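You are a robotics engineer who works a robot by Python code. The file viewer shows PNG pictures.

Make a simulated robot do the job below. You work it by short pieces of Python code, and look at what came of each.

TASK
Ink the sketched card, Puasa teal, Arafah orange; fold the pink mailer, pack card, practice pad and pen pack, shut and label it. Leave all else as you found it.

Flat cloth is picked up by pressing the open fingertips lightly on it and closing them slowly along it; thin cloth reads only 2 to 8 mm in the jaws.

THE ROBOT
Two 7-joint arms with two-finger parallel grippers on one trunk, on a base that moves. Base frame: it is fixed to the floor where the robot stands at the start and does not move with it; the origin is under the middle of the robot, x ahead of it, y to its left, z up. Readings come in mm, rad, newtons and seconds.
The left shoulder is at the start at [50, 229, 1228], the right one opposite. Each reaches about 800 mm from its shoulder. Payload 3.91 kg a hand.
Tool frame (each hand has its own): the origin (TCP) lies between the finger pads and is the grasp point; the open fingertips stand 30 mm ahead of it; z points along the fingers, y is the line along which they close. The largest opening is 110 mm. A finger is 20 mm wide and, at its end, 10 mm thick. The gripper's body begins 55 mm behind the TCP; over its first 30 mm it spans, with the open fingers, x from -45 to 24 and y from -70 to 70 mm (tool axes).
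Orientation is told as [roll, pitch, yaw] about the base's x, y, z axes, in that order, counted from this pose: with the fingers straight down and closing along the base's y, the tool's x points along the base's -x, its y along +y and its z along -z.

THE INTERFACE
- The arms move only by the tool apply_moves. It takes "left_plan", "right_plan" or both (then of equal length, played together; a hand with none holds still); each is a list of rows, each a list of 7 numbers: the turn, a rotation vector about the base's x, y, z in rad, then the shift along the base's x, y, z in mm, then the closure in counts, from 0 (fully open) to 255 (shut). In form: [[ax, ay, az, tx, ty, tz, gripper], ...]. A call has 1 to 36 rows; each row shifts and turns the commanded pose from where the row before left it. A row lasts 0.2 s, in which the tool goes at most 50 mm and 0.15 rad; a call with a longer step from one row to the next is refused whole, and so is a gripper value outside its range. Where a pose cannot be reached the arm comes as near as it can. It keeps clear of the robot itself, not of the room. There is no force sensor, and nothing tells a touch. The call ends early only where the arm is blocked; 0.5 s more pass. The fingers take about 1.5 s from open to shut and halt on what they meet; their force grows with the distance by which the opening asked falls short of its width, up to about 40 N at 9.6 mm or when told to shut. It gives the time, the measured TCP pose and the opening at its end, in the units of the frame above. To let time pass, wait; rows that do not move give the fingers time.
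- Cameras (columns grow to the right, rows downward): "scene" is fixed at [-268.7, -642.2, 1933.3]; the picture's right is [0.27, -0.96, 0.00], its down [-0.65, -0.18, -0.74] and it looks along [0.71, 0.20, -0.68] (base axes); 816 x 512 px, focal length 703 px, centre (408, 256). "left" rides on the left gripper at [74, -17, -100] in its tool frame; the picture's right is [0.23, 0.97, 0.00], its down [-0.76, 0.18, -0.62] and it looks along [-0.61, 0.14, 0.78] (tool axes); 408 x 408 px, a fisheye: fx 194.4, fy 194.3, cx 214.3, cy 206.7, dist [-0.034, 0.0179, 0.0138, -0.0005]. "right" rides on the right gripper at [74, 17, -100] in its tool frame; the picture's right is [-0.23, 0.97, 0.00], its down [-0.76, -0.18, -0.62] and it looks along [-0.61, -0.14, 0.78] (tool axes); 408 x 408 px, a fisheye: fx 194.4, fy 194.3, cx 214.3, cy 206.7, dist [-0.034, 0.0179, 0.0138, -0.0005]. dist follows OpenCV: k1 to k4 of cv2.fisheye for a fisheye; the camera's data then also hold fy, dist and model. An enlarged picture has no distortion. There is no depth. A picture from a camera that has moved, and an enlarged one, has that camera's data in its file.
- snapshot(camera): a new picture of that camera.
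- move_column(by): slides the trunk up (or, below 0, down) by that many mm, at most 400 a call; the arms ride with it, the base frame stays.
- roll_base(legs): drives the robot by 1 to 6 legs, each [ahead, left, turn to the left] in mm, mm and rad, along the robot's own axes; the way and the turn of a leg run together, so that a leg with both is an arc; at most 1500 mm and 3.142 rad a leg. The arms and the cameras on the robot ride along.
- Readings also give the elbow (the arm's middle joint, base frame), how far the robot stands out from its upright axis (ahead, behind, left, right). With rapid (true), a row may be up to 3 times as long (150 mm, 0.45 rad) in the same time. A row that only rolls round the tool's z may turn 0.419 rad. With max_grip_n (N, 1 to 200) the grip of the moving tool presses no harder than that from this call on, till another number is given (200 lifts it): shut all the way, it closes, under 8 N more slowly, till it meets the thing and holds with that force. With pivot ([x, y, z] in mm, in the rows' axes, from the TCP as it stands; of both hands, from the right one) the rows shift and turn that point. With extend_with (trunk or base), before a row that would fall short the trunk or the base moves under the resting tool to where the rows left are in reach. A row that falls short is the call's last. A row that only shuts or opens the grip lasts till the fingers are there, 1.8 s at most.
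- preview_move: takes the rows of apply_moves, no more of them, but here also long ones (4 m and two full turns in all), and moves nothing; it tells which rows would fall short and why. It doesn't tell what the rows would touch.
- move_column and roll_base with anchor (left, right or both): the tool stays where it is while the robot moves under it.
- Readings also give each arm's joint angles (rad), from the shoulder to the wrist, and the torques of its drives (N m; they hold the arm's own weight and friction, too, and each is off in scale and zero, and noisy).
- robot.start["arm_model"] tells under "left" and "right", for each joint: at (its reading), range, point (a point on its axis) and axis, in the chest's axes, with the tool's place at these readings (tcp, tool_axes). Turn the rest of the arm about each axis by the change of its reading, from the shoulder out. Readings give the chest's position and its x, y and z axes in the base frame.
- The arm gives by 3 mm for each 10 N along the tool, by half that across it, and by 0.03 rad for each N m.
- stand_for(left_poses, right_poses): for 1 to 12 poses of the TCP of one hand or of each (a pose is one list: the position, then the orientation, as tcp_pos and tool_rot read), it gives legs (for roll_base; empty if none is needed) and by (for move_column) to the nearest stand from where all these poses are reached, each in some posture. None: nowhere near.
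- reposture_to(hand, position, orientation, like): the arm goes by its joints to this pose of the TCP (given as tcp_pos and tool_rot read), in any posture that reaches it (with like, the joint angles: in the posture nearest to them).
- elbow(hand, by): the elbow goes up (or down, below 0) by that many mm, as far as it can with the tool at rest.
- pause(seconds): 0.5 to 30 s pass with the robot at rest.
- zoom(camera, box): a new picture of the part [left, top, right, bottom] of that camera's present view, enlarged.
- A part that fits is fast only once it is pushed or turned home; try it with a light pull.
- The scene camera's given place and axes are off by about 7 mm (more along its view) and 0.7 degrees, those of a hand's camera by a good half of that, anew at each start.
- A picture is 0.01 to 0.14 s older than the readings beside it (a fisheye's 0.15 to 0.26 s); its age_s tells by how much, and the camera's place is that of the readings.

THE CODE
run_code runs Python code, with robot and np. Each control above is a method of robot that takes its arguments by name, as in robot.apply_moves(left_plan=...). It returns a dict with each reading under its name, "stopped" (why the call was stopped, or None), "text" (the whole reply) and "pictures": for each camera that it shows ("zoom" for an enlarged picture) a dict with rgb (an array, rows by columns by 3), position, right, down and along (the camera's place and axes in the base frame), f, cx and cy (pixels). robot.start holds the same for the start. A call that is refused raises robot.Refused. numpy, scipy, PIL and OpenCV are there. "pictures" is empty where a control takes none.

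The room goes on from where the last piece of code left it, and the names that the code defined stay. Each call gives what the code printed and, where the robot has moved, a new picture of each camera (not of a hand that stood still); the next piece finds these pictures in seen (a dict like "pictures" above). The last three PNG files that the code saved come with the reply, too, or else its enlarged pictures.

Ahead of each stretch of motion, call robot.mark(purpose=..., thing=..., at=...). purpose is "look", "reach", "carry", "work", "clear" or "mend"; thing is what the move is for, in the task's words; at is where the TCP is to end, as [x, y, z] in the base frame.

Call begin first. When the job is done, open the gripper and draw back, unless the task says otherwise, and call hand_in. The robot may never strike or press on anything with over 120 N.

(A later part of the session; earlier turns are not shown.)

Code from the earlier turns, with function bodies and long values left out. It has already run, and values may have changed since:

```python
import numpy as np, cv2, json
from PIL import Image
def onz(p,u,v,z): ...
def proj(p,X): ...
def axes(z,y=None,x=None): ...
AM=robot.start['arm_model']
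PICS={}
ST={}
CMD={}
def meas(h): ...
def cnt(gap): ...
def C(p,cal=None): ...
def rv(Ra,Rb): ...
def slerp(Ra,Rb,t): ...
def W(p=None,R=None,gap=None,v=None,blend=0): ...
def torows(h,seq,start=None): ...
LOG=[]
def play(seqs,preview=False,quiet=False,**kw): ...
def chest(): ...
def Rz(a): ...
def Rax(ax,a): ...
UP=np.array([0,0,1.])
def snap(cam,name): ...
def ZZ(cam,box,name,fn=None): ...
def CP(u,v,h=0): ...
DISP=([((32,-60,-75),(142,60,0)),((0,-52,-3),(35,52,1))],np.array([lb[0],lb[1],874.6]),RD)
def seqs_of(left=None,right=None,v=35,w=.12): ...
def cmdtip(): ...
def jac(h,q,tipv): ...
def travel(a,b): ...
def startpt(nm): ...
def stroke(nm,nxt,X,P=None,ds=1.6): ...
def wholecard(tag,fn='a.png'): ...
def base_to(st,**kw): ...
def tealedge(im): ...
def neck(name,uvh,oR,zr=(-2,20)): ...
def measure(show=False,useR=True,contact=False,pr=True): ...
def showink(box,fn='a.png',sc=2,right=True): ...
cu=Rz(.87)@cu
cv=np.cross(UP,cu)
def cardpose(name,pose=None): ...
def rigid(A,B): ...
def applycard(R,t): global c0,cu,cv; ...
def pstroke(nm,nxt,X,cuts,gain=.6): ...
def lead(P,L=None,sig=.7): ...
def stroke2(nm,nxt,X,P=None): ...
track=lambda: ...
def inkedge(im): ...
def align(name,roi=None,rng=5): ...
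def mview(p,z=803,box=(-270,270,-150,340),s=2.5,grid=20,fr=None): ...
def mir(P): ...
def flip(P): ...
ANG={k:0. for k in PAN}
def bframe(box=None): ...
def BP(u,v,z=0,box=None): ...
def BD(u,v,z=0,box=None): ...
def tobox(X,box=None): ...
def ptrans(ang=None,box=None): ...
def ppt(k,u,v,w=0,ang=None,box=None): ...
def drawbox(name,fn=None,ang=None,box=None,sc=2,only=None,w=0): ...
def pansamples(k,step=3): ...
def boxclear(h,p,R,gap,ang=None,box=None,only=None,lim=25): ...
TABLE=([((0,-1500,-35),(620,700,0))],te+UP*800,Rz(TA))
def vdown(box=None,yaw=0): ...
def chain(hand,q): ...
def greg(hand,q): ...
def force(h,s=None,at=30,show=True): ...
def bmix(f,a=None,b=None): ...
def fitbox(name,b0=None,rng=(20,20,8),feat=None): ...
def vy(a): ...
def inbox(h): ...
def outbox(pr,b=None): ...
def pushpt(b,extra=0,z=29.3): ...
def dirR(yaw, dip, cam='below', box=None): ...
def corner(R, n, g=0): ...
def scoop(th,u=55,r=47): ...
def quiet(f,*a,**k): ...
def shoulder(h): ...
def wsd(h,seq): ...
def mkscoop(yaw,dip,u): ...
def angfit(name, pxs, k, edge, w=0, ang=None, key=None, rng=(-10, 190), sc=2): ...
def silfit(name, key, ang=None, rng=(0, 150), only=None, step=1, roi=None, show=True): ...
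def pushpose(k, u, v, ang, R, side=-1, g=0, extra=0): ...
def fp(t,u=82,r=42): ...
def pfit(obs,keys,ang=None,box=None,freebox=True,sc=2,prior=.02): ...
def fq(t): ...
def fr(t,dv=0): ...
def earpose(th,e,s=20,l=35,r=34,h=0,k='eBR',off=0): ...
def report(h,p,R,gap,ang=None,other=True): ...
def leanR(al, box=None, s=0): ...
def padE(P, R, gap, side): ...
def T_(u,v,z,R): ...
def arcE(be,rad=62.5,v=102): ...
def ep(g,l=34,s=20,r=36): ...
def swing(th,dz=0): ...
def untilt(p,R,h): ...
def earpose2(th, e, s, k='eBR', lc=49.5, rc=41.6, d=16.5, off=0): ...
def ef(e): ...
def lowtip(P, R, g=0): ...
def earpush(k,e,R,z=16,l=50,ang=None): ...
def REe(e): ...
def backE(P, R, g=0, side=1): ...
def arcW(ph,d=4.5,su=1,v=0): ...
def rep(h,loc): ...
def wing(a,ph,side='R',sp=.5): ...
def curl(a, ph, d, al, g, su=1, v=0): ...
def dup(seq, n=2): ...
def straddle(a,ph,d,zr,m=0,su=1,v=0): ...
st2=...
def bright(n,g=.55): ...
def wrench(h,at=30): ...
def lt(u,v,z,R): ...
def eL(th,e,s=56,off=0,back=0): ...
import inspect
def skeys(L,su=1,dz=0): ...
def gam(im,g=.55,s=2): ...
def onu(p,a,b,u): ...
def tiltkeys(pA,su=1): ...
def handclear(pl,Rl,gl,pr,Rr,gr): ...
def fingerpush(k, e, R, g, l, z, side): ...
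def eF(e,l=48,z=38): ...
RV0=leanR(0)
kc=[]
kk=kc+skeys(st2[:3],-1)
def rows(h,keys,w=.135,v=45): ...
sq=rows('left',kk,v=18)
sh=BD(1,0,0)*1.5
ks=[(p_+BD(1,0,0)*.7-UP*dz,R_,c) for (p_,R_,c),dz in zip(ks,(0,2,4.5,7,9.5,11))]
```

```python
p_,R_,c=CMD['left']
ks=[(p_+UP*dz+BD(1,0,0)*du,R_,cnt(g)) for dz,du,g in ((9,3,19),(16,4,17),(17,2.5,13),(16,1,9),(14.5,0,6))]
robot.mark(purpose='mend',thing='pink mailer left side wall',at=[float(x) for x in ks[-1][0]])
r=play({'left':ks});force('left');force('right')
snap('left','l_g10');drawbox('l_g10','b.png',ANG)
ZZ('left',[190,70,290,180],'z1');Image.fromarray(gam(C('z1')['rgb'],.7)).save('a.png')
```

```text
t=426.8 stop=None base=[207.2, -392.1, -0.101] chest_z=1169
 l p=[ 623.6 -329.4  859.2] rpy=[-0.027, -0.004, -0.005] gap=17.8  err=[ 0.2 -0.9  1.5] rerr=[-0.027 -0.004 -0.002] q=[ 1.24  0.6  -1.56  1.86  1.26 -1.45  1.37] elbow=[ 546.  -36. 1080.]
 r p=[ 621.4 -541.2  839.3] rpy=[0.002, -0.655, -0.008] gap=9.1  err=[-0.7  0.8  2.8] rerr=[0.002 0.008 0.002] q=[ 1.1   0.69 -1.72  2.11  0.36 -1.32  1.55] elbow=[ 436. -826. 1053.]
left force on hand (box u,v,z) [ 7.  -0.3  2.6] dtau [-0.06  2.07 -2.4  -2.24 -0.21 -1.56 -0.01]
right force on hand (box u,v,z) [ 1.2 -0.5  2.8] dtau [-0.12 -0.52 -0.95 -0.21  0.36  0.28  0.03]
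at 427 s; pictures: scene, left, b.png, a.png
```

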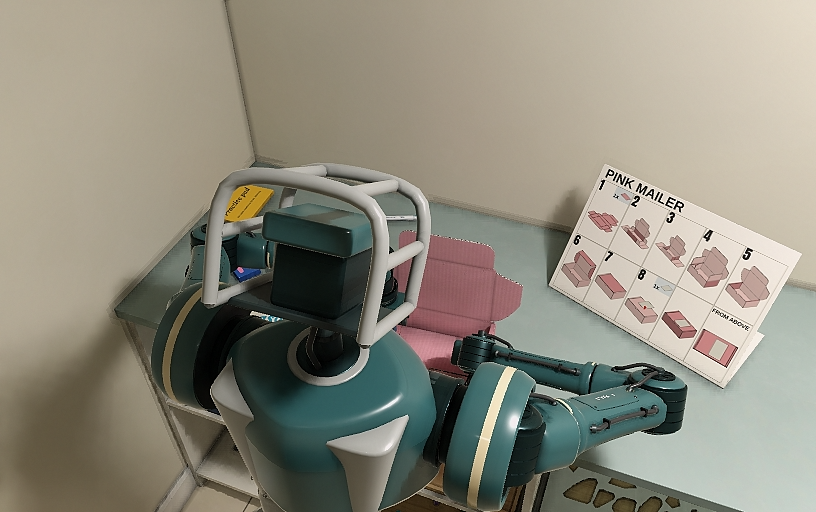

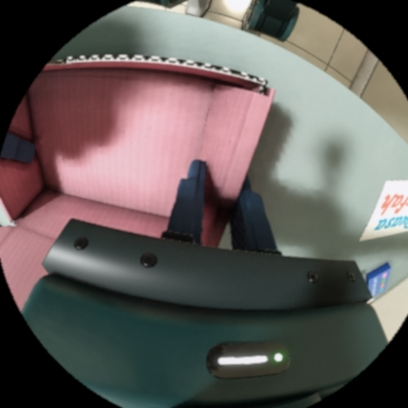

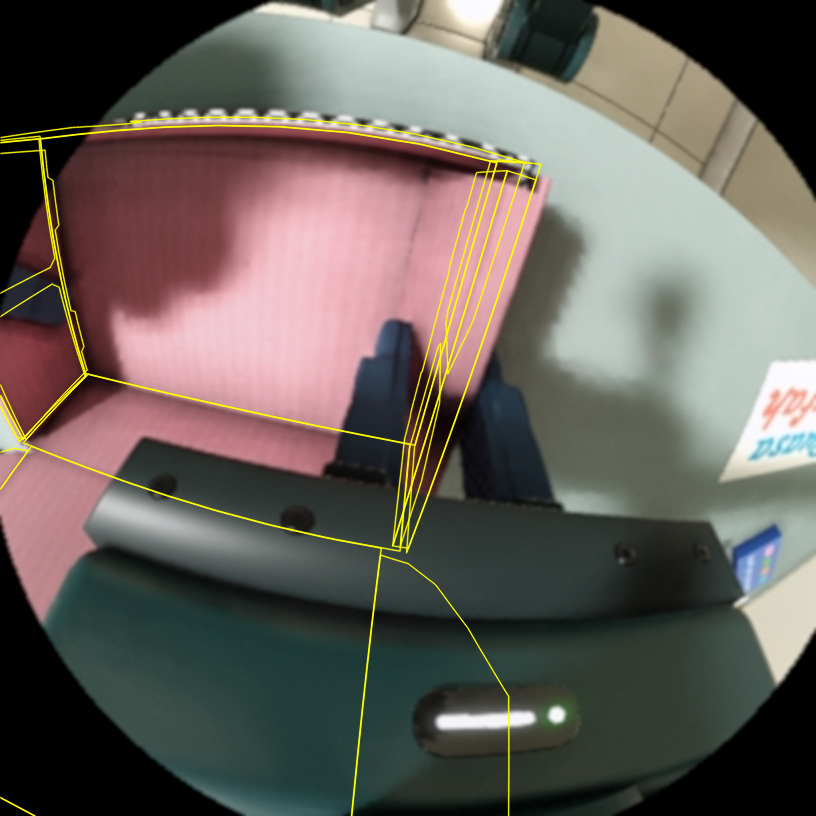

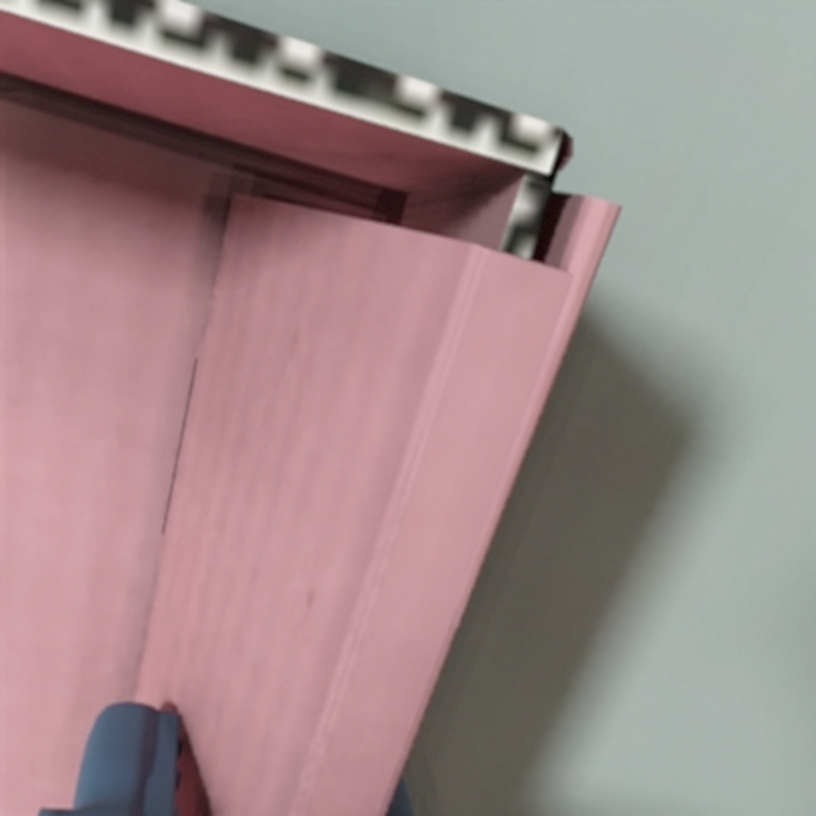

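```python
def sk(g,tz,ask=None,du=0): return (BP(-112.6+max(g,9.5)/2+du,0,tz+30),RV0,cnt(ask if ask is not None else g))
ks=[sk(20,29,26),sk(26,28,30),sk(31,22,34),sk(35,16,36),sk(36,12.5),sk(31,12.5),sk(25,13),sk(19,13.5),sk(14,14),sk(10,14),sk(9.5,14,5)]
robot.mark(purpose='mend',thing='pink mailer left side wall',at=[float(x) for x in ks[-1][0]])
r=play({'left':ks});force('left');force('right')
snap('left','l_g11');drawbox('l_g11','b.png',ANG)
ZZ('left',[190,70,290,180],'z1');Image.fromarray(gam(C('z1')['rgb'],.7)).save('a.png')
```

```text
t=429.6 stop=None base=[207.2, -392.1, -0.101] chest_z=1169
 l p=[ 622.9 -324.9  843.3] rpy=[0.0, 0.001, -0.005] gap=9.1  err=[-0.5  2.6 -0.7] rerr=[0.    0.001 0.   ] q=[ 1.22  0.59 -1.58  1.84  1.23 -1.45  1.37] elbow=[ 543.  -39. 1076.]
 r p=[ 620.6 -542.4  839.3] rpy=[0.002, -0.655, -0.007] gap=9.1  err=[-1.5 -0.4  2.8] rerr=[0.002 0.008 0.003] q=[ 1.1   0.69 -1.72  2.11  0.36 -1.32  1.55] elbow=[ 436. -826. 1053.]
left force on hand (box u,v,z) [-0.5 -2.7  2.3] dtau [ 1.63 -0.02 -0.48 -1.93 -0.29  0.3   0.02]
right force on hand (box u,v,z) [ 1.6 -1.   3.3] dtau [-0.01 -0.3  -1.36 -0.13  0.23  0.4   0.08]
at 430 s; pictures: scene, left, b.png, a.png
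```

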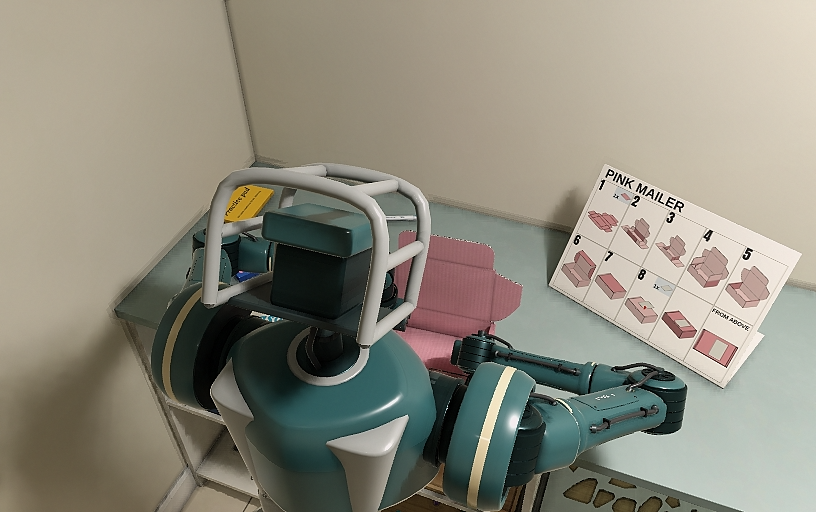

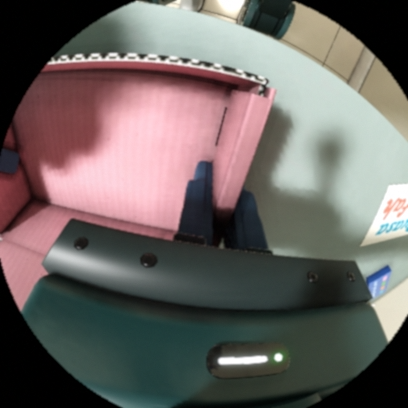

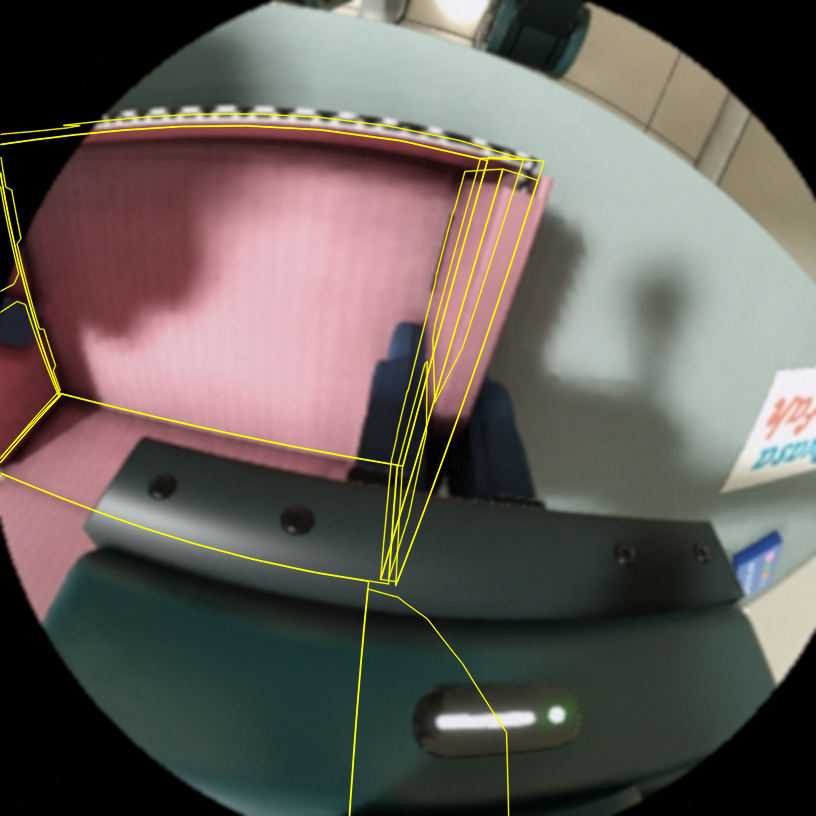

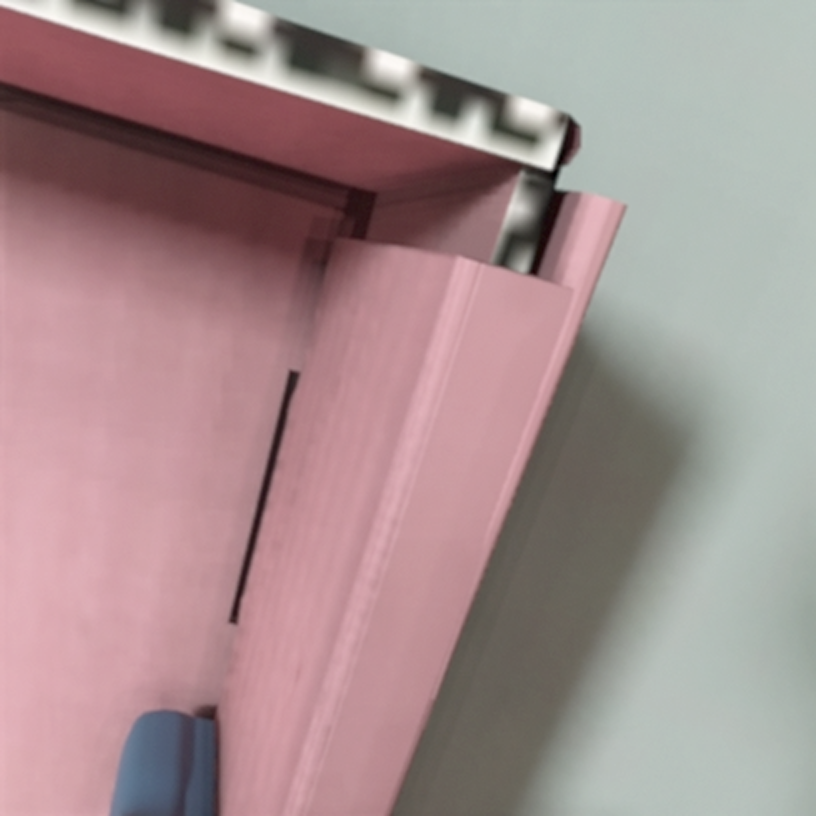

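```python
pA=CMD['left'][0]-UP*1+BD(-1,0,0)*.5
ks=tiltkeys(pA)
kp=[(ks[-1][0]-UP*d,ks[-1][1],cnt(5)) for d in (3,7,11,15,19,22)]
print(report('left',*ks[-1][:2],9.5))
r=play({'left':ks+kp},preview=True)
if 'every row' in r['text']:
    robot.mark(purpose='work',thing='pink mailer left side wall tabs',at=[float(x) for x in kp[-1][0]])
    r=play({'left':[(pA,RV0,cnt(5))]+ks},max_grip_n=5,quiet=True);force('left')
    pT,RT=meas('left');print(np.round(tobox(pT+RT@np.array([20,0,-55])),1),ST['left_finger_gap'])
    r=play({'left':kp},max_grip_n=11);force('left');wrench('left');force('right')
    pT,RT=meas('left');print(np.round(tobox(pT+RT@np.array([20,0,-55])),1))
    ZZ('scene',[330,170,600,400],'s_z');drawbox('s_z','c.png',ANG,sc=1)
```

```text
{'z': 13, 'sheet': 386, 'pen': 348, 'disp': 168, 'oth': 91, 'ws': 331, 'box': {'base': 10.2, 'eFL': 2.9, 'eBL': 2.9, 'oL': 0.8, 'sL': 0.7, 'iL': -0.8}}
13 rows; every row is in reach
left force on hand (box u,v,z) [-1.   0.8  2.2] dtau [-0.17 -1.01 -0.84  0.02  0.49  0.31 -0.11]
[-109.1  -45.4   75. ] 9.5
t=432.9 stop=None base=[207.1, -392.1, -0.101] chest_z=1168
 l p=[ 626.1 -325.8  836. ] rpy=[0.006, -0.649, -0.001] gap=9.4  err=[-1.3  1.2 15. ] rerr=[0.005 0.014 0.006] q=[ 1.16  0.59 -1.8   2.11  0.39 -1.5   1.8 ] elbow=[ 536.  -37. 1059.]
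 r p=[ 619.  -540.7  839.1] rpy=[0.005, -0.657, -0.003] gap=9.2  err=[-3.1  1.3  2.6] rerr=[0.004 0.006 0.009] q=[ 1.1   0.69 -1.72  2.1   0.36 -1.32  1.54] elbow=[ 438. -825. 1053.]
left force on hand (box u,v,z) [-5.9 -6.3 36. ] dtau [-11.99   0.    -9.28  -4.39   3.     2.12  -0.06]
left F [-4.5 -3.9 37.6] M [-0.91  0.25  0.26]
right force on hand (box u,v,z) [-0.6  1.4  1.2] dtau [ 0.18 -0.41 -1.27 -0.09  0.43 -0.19  0.15]
[-109.1  -46.5   67.7]
at 433 s; pictures: scene, left, c.png
```

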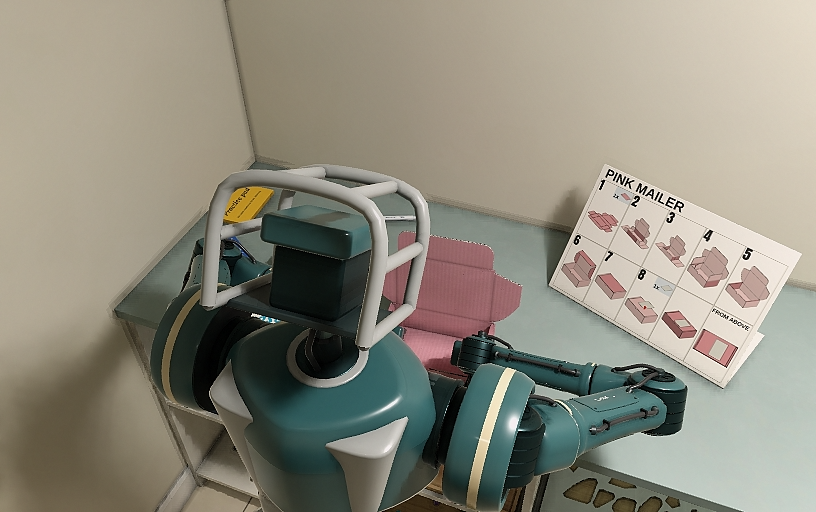

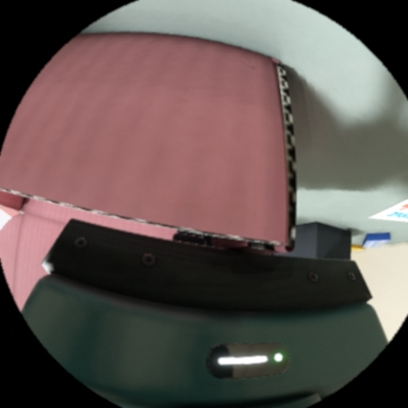

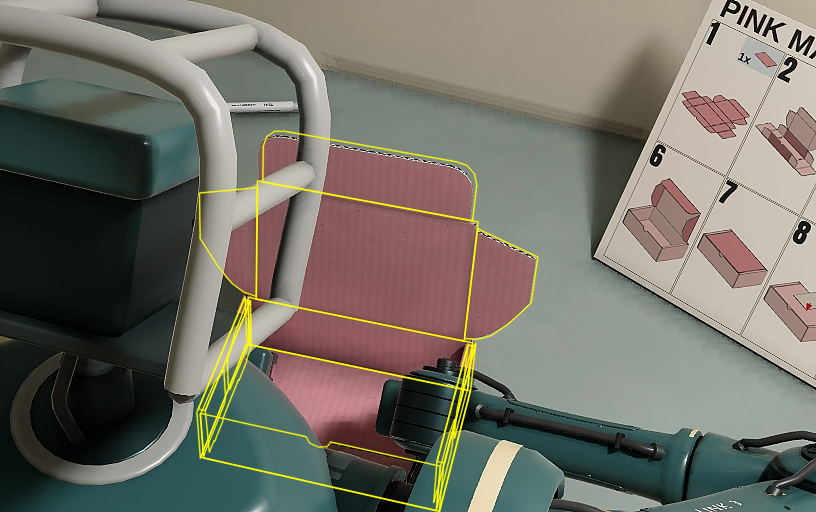

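```python
print({k:v for k,v in robot.start.items() if k in('stands out','chest position','robot x, y, heading')})
print([k for k in PICS.keys()][:80])
for i,n in enumerate(['s_pad','s_pack','s_items']):
    Image.fromarray(C(n)['rgb']).save('abc'[i]+'.png')
```

```text
{'robot x, y, heading': [-1.4, -0.6, 0.002], 'stands out': [387.0, 295.0, 326.0, 660.0], 'chest position': [0.2, -0.4, 1227.8]}
['s0', 'l0', 'r0', 'zl1', 'zl2', 'zr1', 'm1', 'm2', 'm3', 's_card', 's_items', 's_label', 's_teal', 's_orange', 's_blank', 's_above', 's_pad', 's_pack', 'r1', 'l1', 'r1_pen', 'r1_m1', 'r1_m2', 'r1_label', 'r1_card', 'l1_card', 'l1_items', 'sb', 'sc', 's_wall', 'r1_wall', 'r2', 'r2_pen', 'r3', 'r3_pen', 'r3_m1', 'r3_m2', 'l2', 'r4_pen', 'r5_pen', 'r6', 'l3', 'r7', 'l3_card', 'r7_card', 'r7_items', 'l3_m', 'l3_f2', 'l3_f1', 'l4', 'l4_pen', 'r8_pen', 'l5_pen', 'r9_pen', 'l6_pen', 'l7_pen', 'r10_pen', 'l7_grip', 'l7_card', 'l8_card', 'l8_c0', 'l8_c1', 'l8_c2', 'l8_c3', 'l8_tip', 'r11_tip', 'r11_card', 'l9_card', 'l9_tip', 'r12_tip', 'r12_card', 'l10_hold', 'r13_cap', 'rr', '_f', 't', 't2', '_v', 'doneT', '_t']
at 433 s; pictures: a.png, b.png, c.png
```

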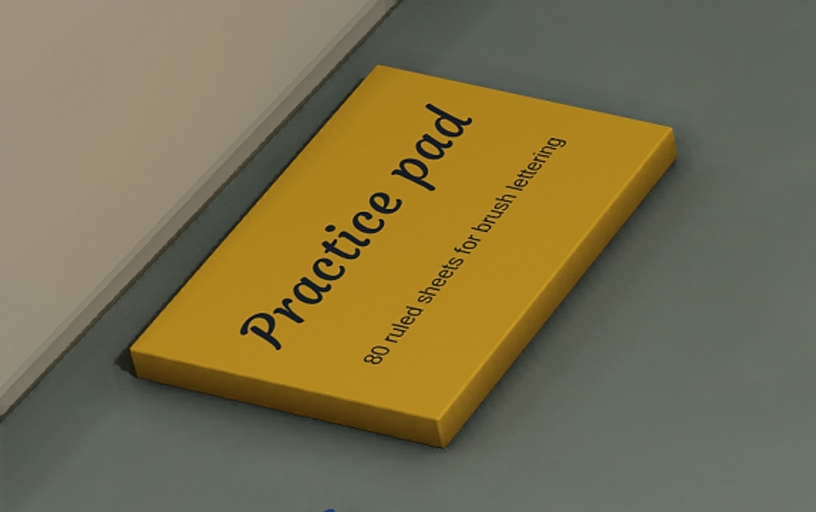

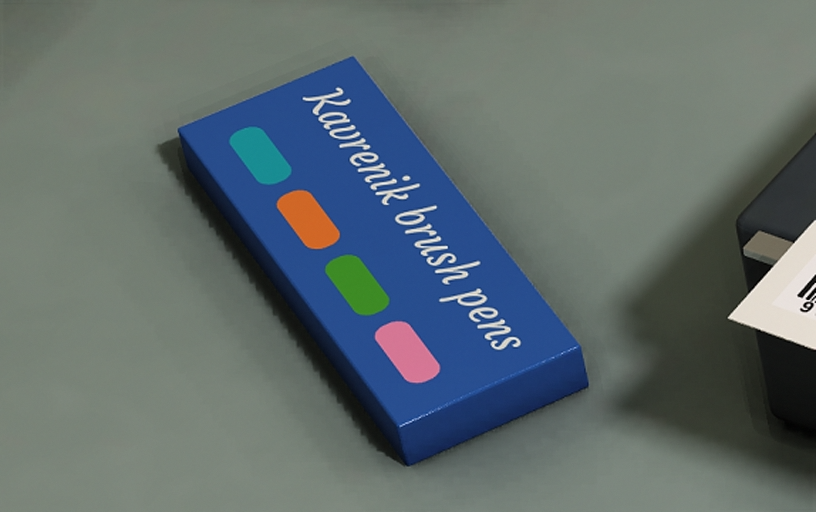

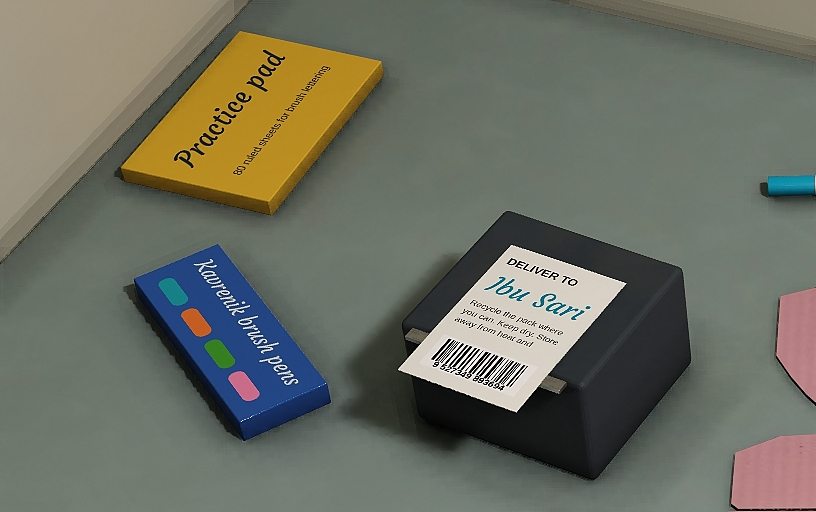

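```python
from scipy.optimize import least_squares as lsq
def cub(x,s):  # x: cx,cy,yaw,L,W,H ; s: (sl,sw,top)
    c,si=np.cos(x[2]),np.sin(x[2]);s=np.array(s,float)
    return np.c_[x[0]+s[:,0]*x[3]/2*c-s[:,1]*x[4]/2*si,x[1]+s[:,0]*x[3]/2*si+s[:,1]*x[4]/2*c,800+s[:,2]*x[5]]
def cubfit(obs,x0):
    def res(x): return np.concatenate([(proj(C(n),cub(x,[s]))[0]-np.array(px)) for n,px,s in obs])
    o=lsq(res,x0);print(np.round(o.x[:2],1),round(np.degrees(o.x[2]),1),np.round(o.x[3:],1),'res',np.round(o.fun,1));return o.x
oPAD=[('s_pad',(377,64.5),(1,1,1)),('s_pad',(673,127),(1,-1,1)),('s_pad',(677,153),(1,-1,0)),('s_pad',(439,421),(-1,-1,1)),('s_pad',(444.5,448),(-1,-1,0)),('s_pad',(130,349),(-1,1,1)),('s_pad',(138,377),(-1,1,0))]
PADX=cubfit(oPAD,[990,160,0,150,100,12])
oPK=[('s_pack',(177.5,129),(1,1,1)),('s_pack',(353,56),(1,-1,1)),('s_pack',(581,345),(-1,-1,1)),('s_pack',(589,386),(-1,-1,0)),('s_pack',(397,427),(-1,1,1)),('s_pack',(406,466),(-1,1,0)),('s_pack',(187,168),(1,1,0))]
PKX=cubfit(oPK,[795,90,.8,150,55,15])
print(np.round(cub(PADX,[(1,1,0),(1,-1,0),(-1,-1,0),(-1,1,0)])),np.round(cub(PKX,[(1,1,0),(1,-1,0),(-1,-1,0),(-1,1,0)])))
for i,n in enumerate(['l1_items','r7_items']):
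    im=cv2.resize(C(n)['rgb'],None,fx=2,fy=2,interpolation=cv2.INTER_CUBIC)
    for X in(PADX,PKX):
        cv2.polylines(im,[np.int32((proj(C(n),cub(X,[(1,1,1),(1,-1,1),(-1,-1,1),(-1,1,1)]))*2-.5)*8)],True,(255,0,0),1,cv2.LINE_AA,3)
    Image.fromarray(im).save('ab'[i]+'.png')
# card from the left camera at the wing
p=C('l_g4')
for a,b in((556,285),(812,292),(751,447),(541,480)): print(np.round(onz(p,a/2,b/2,800.3),1))
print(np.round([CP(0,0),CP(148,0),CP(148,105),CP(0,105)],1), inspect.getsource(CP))
print(DISP,TABLE)
```

```text
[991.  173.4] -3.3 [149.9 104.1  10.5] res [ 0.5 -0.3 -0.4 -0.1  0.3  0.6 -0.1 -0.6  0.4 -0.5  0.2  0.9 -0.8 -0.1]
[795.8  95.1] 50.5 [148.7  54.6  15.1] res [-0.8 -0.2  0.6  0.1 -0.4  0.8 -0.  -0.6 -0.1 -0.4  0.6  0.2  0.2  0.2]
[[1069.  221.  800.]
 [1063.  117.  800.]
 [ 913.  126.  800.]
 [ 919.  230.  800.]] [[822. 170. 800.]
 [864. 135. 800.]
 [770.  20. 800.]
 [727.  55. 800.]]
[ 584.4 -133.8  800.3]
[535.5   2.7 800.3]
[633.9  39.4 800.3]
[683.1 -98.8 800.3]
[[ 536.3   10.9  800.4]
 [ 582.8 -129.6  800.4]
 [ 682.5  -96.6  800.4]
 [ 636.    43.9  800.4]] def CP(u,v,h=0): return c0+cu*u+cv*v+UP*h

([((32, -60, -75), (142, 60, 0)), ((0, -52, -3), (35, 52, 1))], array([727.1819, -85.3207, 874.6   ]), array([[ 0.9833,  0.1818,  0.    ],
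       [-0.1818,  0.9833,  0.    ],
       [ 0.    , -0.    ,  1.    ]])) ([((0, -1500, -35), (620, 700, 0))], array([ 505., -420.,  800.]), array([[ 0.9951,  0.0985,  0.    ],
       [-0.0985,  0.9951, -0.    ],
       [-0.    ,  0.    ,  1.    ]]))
at 433 s; pictures: a.png, b.png
```

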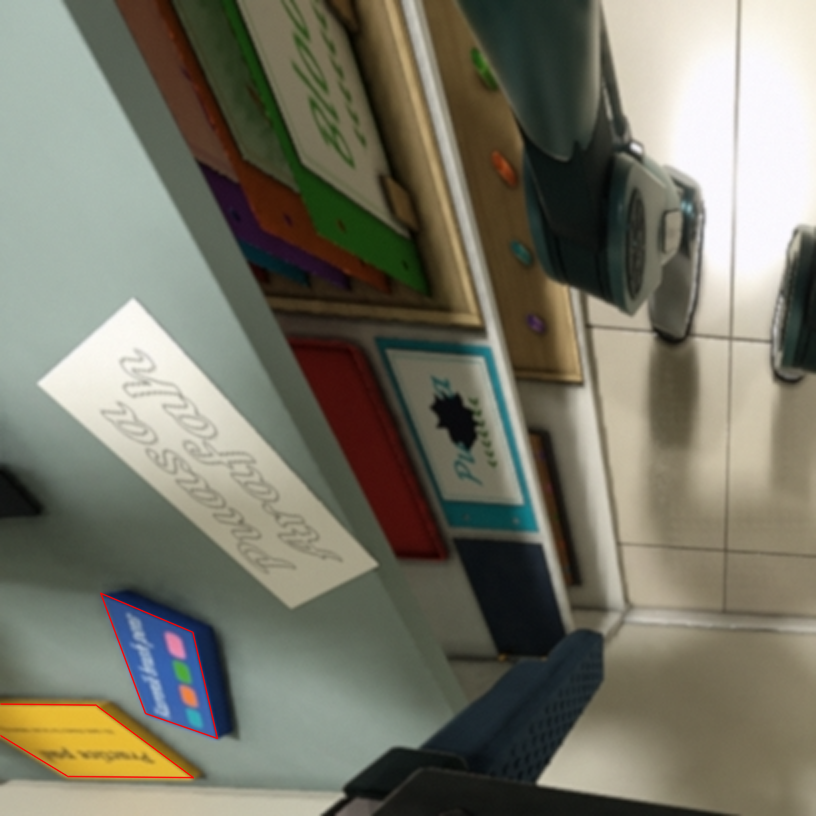

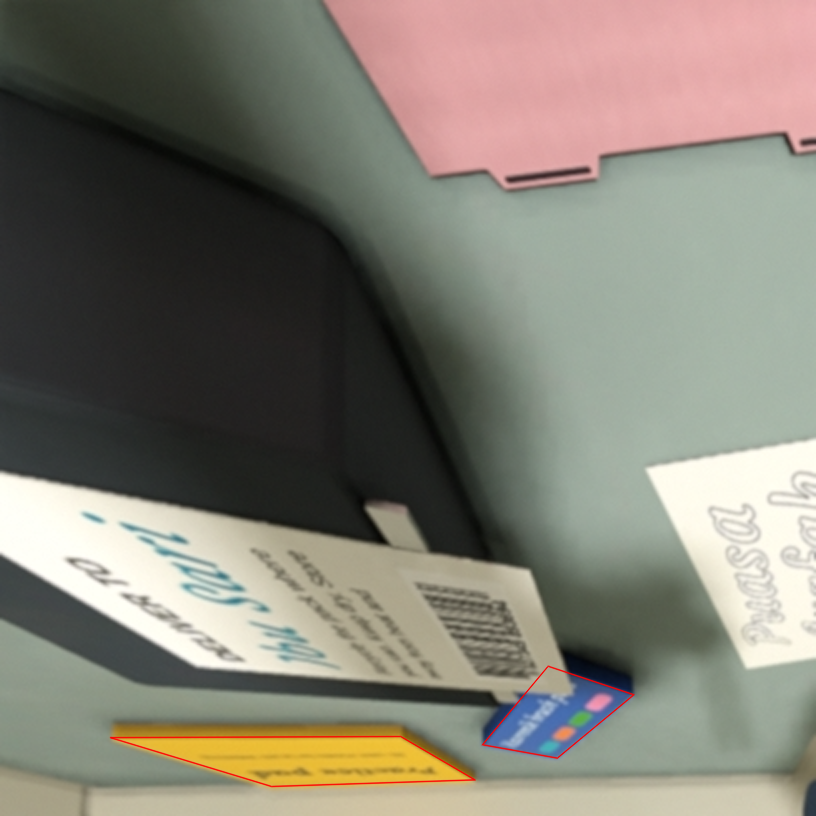

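```python
last=None
for i,(s,c) in enumerate(LOG):
    b=np.array(s['robot x, y, heading']);z=s['chest position'][2]
    if last is None or np.linalg.norm(b[:2]-last[0][:2])>8 or abs(b[2]-last[0][2])>.03 or abs(z-last[1])>15:
        print(i,round(s['clock']),b,round(np.degrees(b[2])),round(z),s.get('stands out'),'edge dist',round((546.5+.099*b[1]-b[0])*.995));last=(b,z)
print(AM['left'])
```

```text
0 10 [ 237.2   -323.9      1.297] 74 1228 [386.0, 295.0, 326.0, 825.0] edge dist 276
1 14 [ 237.2   -323.9      1.297] 74 1110 [386.0, 295.0, 325.0, 837.0] edge dist 276
4 29 [ 218.5   -261.8      0.431] 25 1105 [478.0, 295.0, 524.0, 488.0] edge dist 301
39 131 [ 227.9   -322.1      1.288] 74 1106 [471.0, 295.0, 529.0, 845.0] edge dist 285
43 142 [ 220.6   -260.4      0.446] 26 1102 [471.0, 295.0, 529.0, 792.0] edge dist 299
94 280 [ 207.2   -392.1     -0.101] -6 1107 [583.0, 295.0, 322.0, 572.0] edge dist 299
102 299 [ 207.2   -392.1     -0.101] -6 1166 [450.0, 295.0, 297.0, 541.0] edge dist 299
{'at': [2.4199, 0.13334, -2.5206, 2.1567, 2.22233, -0.62535, 1.24145], 'range': [[-1.15192, 2.96706], [-0.40143, 2.56563], [-2.56563, 2.56563], [0.03491, 2.51327], [-2.86234, 2.86234], [-2.00713, 2.00713], [-3.00197, 3.00197]], 'point': [[50.0, 164.6, 0.0], [50.0, 229.0, 0.0], [110.9, 241.4, 69.2], [266.2, 258.7, 221.1], [302.6, 201.4, 150.3], [341.2, 88.3, -15.0], [341.2, 88.3, -70.0]], 'axis': [[0.0, -1.0, 0.0], [-0.7507, 0.0, 0.6606], [-0.6547, -0.133, -0.7441], [0.3653, 0.8061, -0.4655], [-0.1893, 0.554, 0.8107], [-0.9462, -0.3234, 0.0], [0.0, 0.0, 1.0]], 'slides': [False, False, False, False, False, False, False], 'tcp': [341.2, 88.3, -205.0], 'tool_axes': [[-1.0, 0.0, 0.0], [0.0, 1.0, 0.0], [0.0, 0.0, -1.0]]}
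at 433 s; pictures: none, as the robot has not moved
```

```python
pr,Rr,_=CMD['right'];pl,Rl,cl=CMD['left']
Rpark=Rz(np.radians(0))@leanR(24,s=-24) if False else leanR(24,s=-24)
ppark=BP(168,-62,128)
wr=[W(pr+UP*4,Rr,30,v=4),W(pr+UP*35-Rr[:,2]*45,Rr,30,v=30,blend=25),W(ppark,Rpark,30)]
wl=[W(pl+UP*19,Rl,5,v=8)]
S_=seqs_of(left=wl,right=wr,v=40,w=.13)
kl=[(pl+UP*d,Rl,cl) for d in (6,13,17,19)];S_['left']=kl+[kl[-1]]*(len(S_['right'])-4)
S_['right']=[(pr+UP*2,Rr,cnt(30))]+S_['right'];S_['left'].append(kl[-1])
for p_,R_,c in S_['right']:
    rp=report('right',p_,R_,110*(1-c/255));print(np.round(tobox(p_)),rp['oth'],rp['ws'],rp['box'])
r=play(S_,preview=True)
if 'every row' in r['text']:
    robot.mark(purpose='clear',thing='pink mailer right side wall',at=[float(x) for x in ppark])
    r=play(S_,max_grip_n=5);force('left')
    snap('right','r_h1');drawbox('r_h1','b.png',ANG)
    q=proj(C('r_h1'),np.array([BP(-103,-70,3),BP(-103,70,3),BP(-103,0,40)]));print(q)
```

```text
[107.  -1.  38.] 91 340 {'base': 5.7, 'front': 9.8, 'eFR': 4.0, 'eBR': 12.3, 'oR': 0.5, 'sR': -0.9, 'iR': 0.2}
[107.  -1.  38.] 91 340 {'base': 5.6, 'front': 9.7, 'eFR': 3.9, 'eBR': 12.3, 'oR': 0.5, 'sR': -1.0, 'iR': 0.2}
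[107.  -6.  52.] 91 329 {'eFR': 12.1, 'eBR': 12.3, 'oR': 9.3, 'sR': 10.8, 'iR': 11.0}
[107. -16.  79.] 91 307 {'eFR': 12.2, 'eBR': 13.7, 'oR': 9.3, 'sR': 10.8, 'iR': 11.0}
[113. -30. 105.] 102 283 {'oR': 14.9, 'sR': 10.0, 'iR': 10.0}
[129. -40. 115.] 128 270 {}
[144. -49. 120.] 153 266 {}
[160. -58. 125.] 172 269 {}
[168. -62. 128.] 179 272 {}
9 rows; every row is in reach
t=435.6 stop=None base=[207.2, -392.1, -0.101] chest_z=1166
 l p=[ 627.  -326.1  840.2] rpy=[-0.001, -0.665, -0.005] gap=9.4  err=[-0.4  0.9  0.2] rerr=[-0.001 -0.002 -0.002] q=[ 1.16  0.6  -1.8   2.13  0.37 -1.51  1.8 ] elbow=[ 534.  -33. 1055.]
 r p=[ 560.5 -603.3  928. ] rpy=[0.458, -0.379, -0.18] gap=29.9  err=[ 0.1 -0.2  0. ] rerr=[0.004 0.001 0.004] q=[ 1.22  1.25 -1.52  2.37  1.08 -0.9   1.21] elbow=[ 316. -922. 1124.]
left force on hand (box u,v,z) [ 0.5 -2.5  0.7] dtau [ 2.16  0.39  0.49 -1.33  0.02 -0.15 -0.08]
[[324.6426  53.1221]
 [314.4855 118.4746]
 [336.0304  98.9415]]
at 436 s; pictures: scene, right, left, b.png
```

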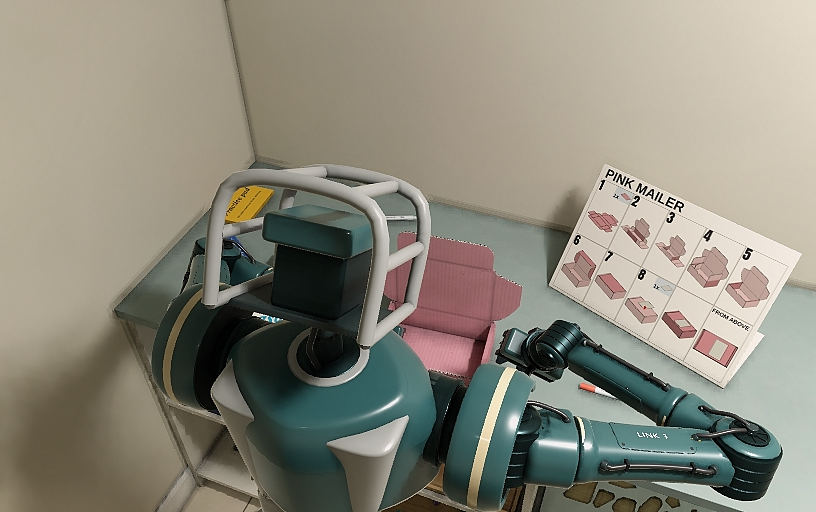

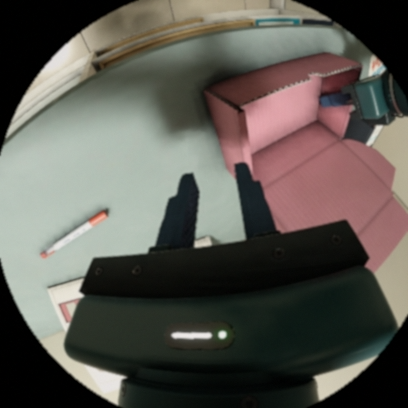

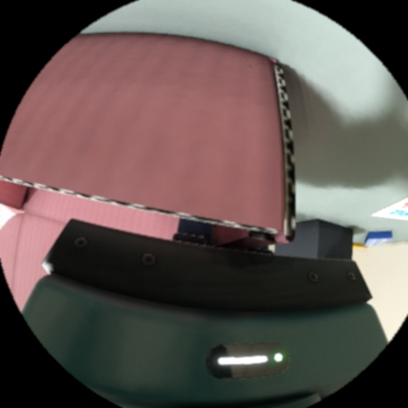

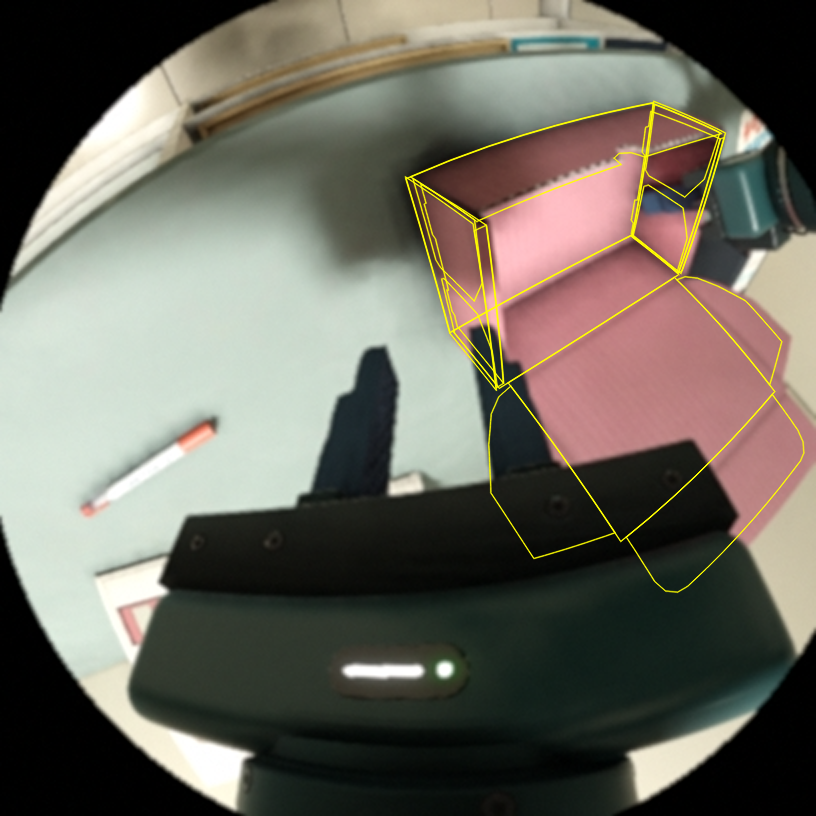

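```python
ZZ('right',[295,80,345,130],'z1');Image.fromarray(gam(C('z1')['rgb'],.55)).save('a.png')
pT,RT=meas('left');print(np.round(tobox(pT+RT@np.array([20,0,-55])),1))
ZZ('left',[230,190,310,270],'z2');Image.fromarray(gam(C('z2')['rgb'],.5)).save('b.png')
ZZ('scene',[400,290,540,400],'s_z');Image.fromarray(gam(C('s_z')['rgb'],.7,1)).save('c.png')
```

```text
[-109.3  -46.1   71.1]
at 436 s; pictures: a.png, b.png, c.png
```

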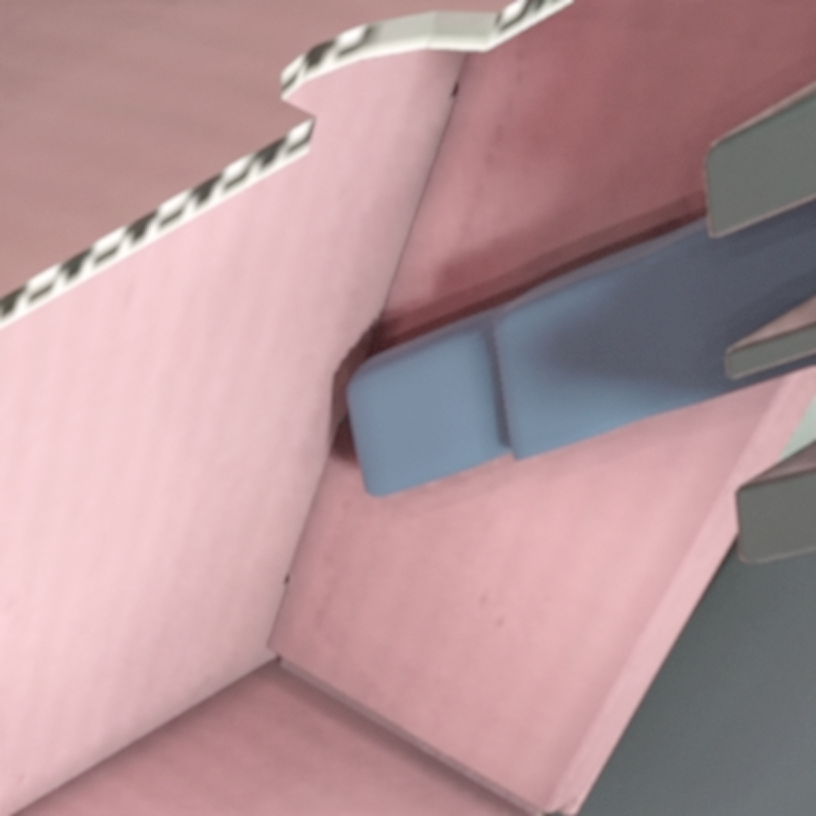

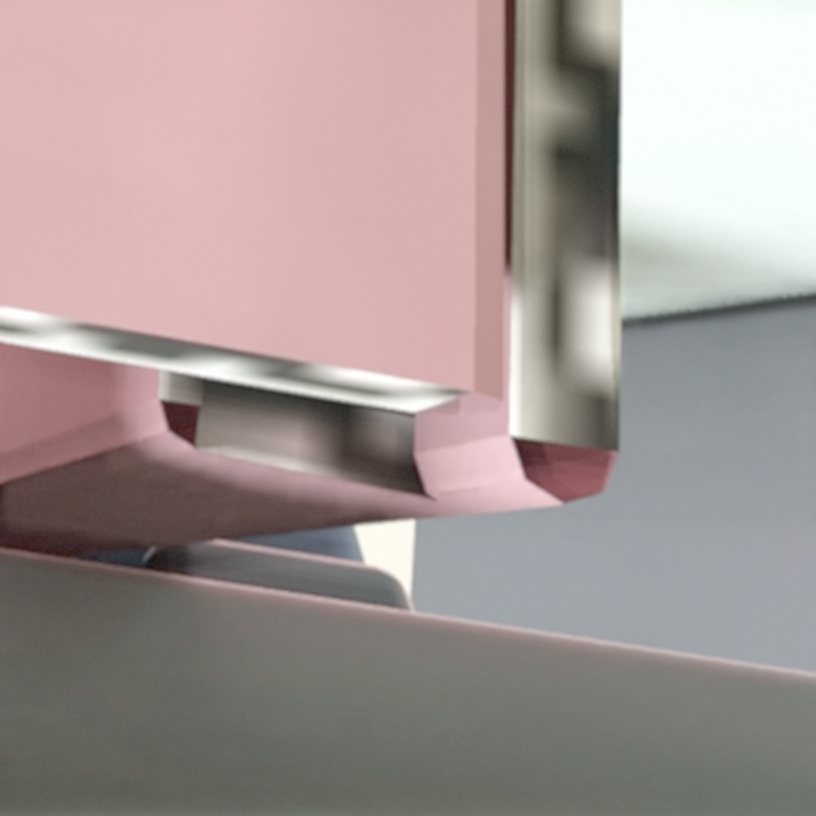

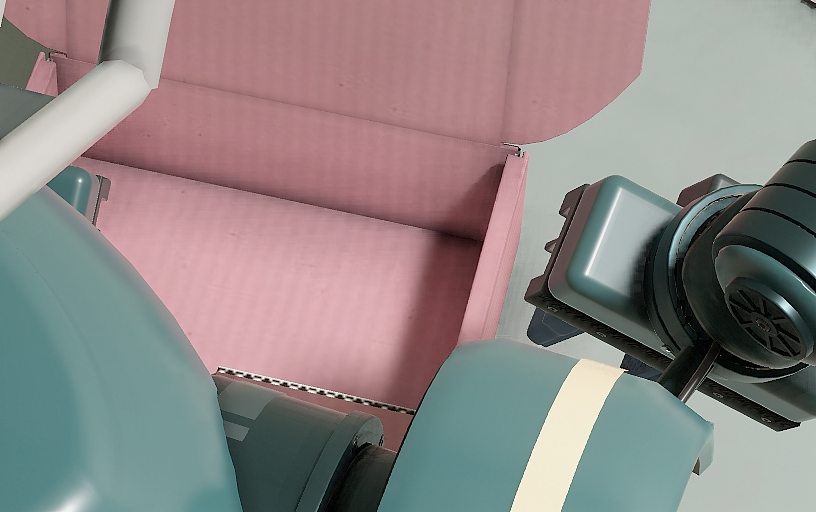

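```python
def T2(x,y,th): M=np.eye(4);M[:3,:3]=Rax([0,0,1],np.degrees(th));M[:2,3]=x,y;return M
def asif(stand,keys,dz=0):
    c_,A_=chest();M=T2(c_[0],c_[1],np.arctan2(A_[1,0],A_[0,0]))@np.linalg.inv(T2(*stand))
    return [(M[:3,:3]@p_+M[:3,3]-UP*dz,M[:3,:3]@R_,c) for p_,R_,c in keys]
def prev(h,keys):
    r=robot.preview_move(**{h+'_plan':torows(h,keys)});return r['text']
def bear(a): return np.array([np.cos(np.radians(a)),np.sin(np.radians(a)),0])
def cardR(a,cam=1): d=bear(a);return axes(d,x=bear(a-90)*cam)
# card frame at pick
CF=np.stack([cu,cv,UP],1);CBL=CP(0,0)
def cardplace(pg,Rg,th,uR=76,vc=10,lift=0):
    # hand pose when the card's right edge rests on the box floor at u=uR, tilted th
    A_=bframe()[1];Rc=Rax(BD(0,1,0),th)@A_;o=BP(uR,vc-52.5,3.3+lift)-Rc[:,0]*148
    M=Rc@CF.T;return o+M@(pg-CBL),M@Rg
def padR(al,yaw):  # fingers close across the long axis (bearing yaw); wrist leans back along it, camera on the low side
    d=bear(yaw);z=d*np.sin(np.radians(al))-UP*np.cos(np.radians(al));return axes(z,x=-d)
for a in (-26,):
  for cam in (1,-1):
    Rg=cardR(a,cam);pg=np.array([541,4,800.2])-30*Rg[:,2]
    pp,Rp=cardplace(pg,Rg,28);print(np.round(tobox(pp)),np.round(bframe()[1].T@Rp[:,2],2),boxclear('left',pp,Rp,12,lim=20))
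    for stand in ((228,-100,np.radians(-25)),(225,-180,np.radians(-25)),(225,-140,np.radians(-15))):
        keys=[(BP(-150,-40,150),leanR(0,s=-38),100),(pg-Rg[:,2]*45+UP*25,Rg,200),(pg,Rg,200),(pg+UP*120,Rg,255),(pp+UP*70,Rp,255),(pp,Rp,255)]
        print(cam,np.round(stand,2),prev('left',asif(stand,keys[1:]))[:420])
```

```text
[-66. -62.  79.] [ 0.62  0.72 -0.33] {'front': -5.7, 'eFL': 10.4, 'oL': 10.1, 'sL': 7.3, 'iL': 6.8}
1 [ 228.   -100.     -0.44] left hand would fall short: row 1, 2, 3, 4, 5 (row 1: the arm would meet the robot's body; short by 97.0 mm and 0.611 rad; another posture of the arm reaches the last pose; with extend_with the robot looks for a place from which the rows are in reach)
1 [ 225.   -180.     -0.44] left hand would fall short: row 1, 2, 3, 4, 5 (row 1: the arm would meet the robot's body; short by 142.0 mm and 0.716 rad; another posture of the arm reaches the last pose; with extend_with the robot looks for a place from which the rows are in reach)
1 [ 225.   -140.     -0.26] left hand would fall short: row 1, 2, 3, 4, 5 (row 1: the arm would meet the robot's body; short by 72.0 mm and 0.471 rad; another posture of the arm reaches the last pose; with extend_with the robot looks for a place from which the rows are in reach)
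[-66. -62.  79.] [ 0.62  0.72 -0.33] {'front': -5.7, 'eFL': 10.4, 'oL': 10.1, 'sL': 7.3, 'iL': 6.8}
-1 [ 228.   -100.     -0.44] left hand would fall short: row 1, 2, 3, 4 (row 1: the arm would meet the robot's body; short by 156.0 mm and 1.03 rad; another posture of the arm reaches the last pose; with extend_with the robot looks for a place from which the rows are in reach)
-1 [ 225.   -180.     -0.44] left hand would fall short: row 1, 2, 3, 4 (row 1: the arm would meet the robot's body; short by 205.0 mm and 1.082 rad; another posture of the arm reaches the last pose; with extend_with the robot looks for a place from which the rows are in reach)
-1 [ 225.   -140.     -0.26] left hand would fall short: row 1, 2, 3, 4 (row 1: the arm would meet the robot's body; short by 138.0 mm and 1.012 rad; another posture of the arm reaches the last pose; with extend_with the robot looks for a place from which the rows are in reach)
at 436 s; pictures: scene
```

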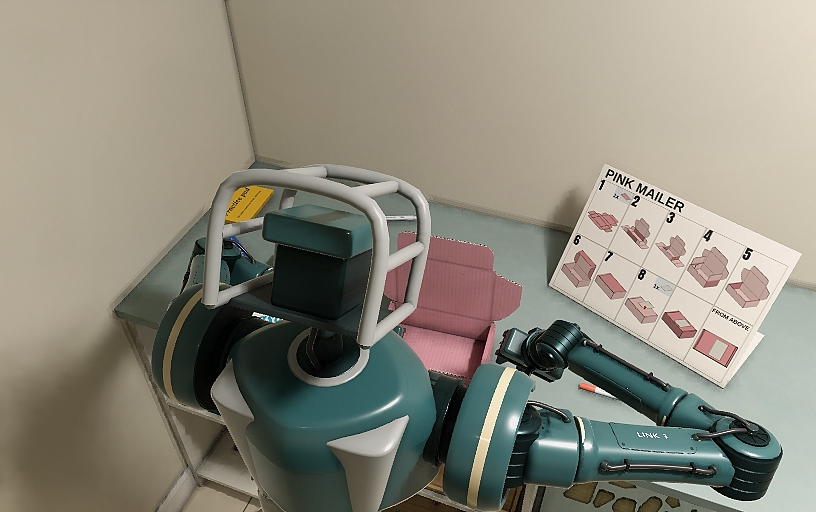

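```python
for a in (-15,-26,-36):
  for cam in (1,-1):
    Rg=cardR(a,cam);pg=np.array([541,4,800.2])-30*Rg[:,2]
    pp,Rp=cardplace(pg,Rg,30,vc=12)
    keys=[(BP(-150,-40,150),leanR(-10,s=-38),100),(pg-Rg[:,2]*45+UP*25,Rg,200),(pg,Rg,200),(pg+UP*120,Rg,255),(pp+UP*70,Rp,255),(pp,Rp,255),(pp-Rp[:,2]*30+UP*10,Rp,255)]
    print(a,cam,boxclear('left',pp,Rp,12,lim=12),wsd('left',keys),prev('left',keys)[:300])
```

```text
-15 1 {'front': -4.6} [221, 417, 435, 340, 236, 289, 258] left hand would fall short: row 1, 2, 3, 4, 5, 6 (row 1: joint 4 at its end (1 is at the shoulder); short by 10.0 mm and 0.017 rad; another posture of the arm reaches the last pose; with extend_with the robot looks for a place from which the rows are in reach)
-15 -1 {'front': -4.6} [221, 417, 435, 340, 236, 289, 258] left hand would fall short: row 1, 2, 3, 4, 5 (row 1: joint 4 at its end (1 is at the shoulder); short by 10.0 mm and 0.017 rad; another posture of the arm reaches the last pose; with extend_with the robot looks for a place from which the rows are in reach)
-26 1 {'front': -1.8, 'sL': 11.8} [221, 447, 458, 370, 228, 278, 245] left hand would fall short: row 1, 2, 3, 4, 5 (row 1: joint 4 at its end (1 is at the shoulder); short by 10.0 mm and 0.017 rad; another posture of the arm reaches the last pose; with extend_with the robot looks for a place from which the rows are in reach)
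-26 -1 {'front': -1.8, 'sL': 11.8} [221, 447, 458, 370, 228, 278, 245] left hand would fall short: row 1, 2, 3, 4, 5 (row 1: joint 4 at its end (1 is at the shoulder); short by 10.0 mm and 0.017 rad; another posture of the arm reaches the last pose; with extend_with the robot looks for a place from which the rows are in reach)
-36 1 {'front': 1.9, 'sL': 11.3, 'iL': 11.9} [221, 475, 481, 398, 234, 280, 248] left hand would fall short: row 1, 2, 3, 4, 5 (row 1: joint 4 at its end (1 is at the shoulder); short by 10.0 mm and 0.017 rad; another posture of the arm reaches the last pose; with extend_with the robot looks for a place from which the rows are in reach)
-36 -1 {'front': 1.9, 'sL': 11.3, 'iL': 11.9} [221, 475, 481, 398, 234, 280, 248] left hand would fall short: row 1, 2, 3, 4, 5 (row 1: joint 4 at its end (1 is at the shoulder); short by 10.0 mm and 0.017 rad; another posture of the arm reaches the last pose; with extend_with the robot looks for a place from which the rows are in reach)
at 436 s; pictures: scene
```

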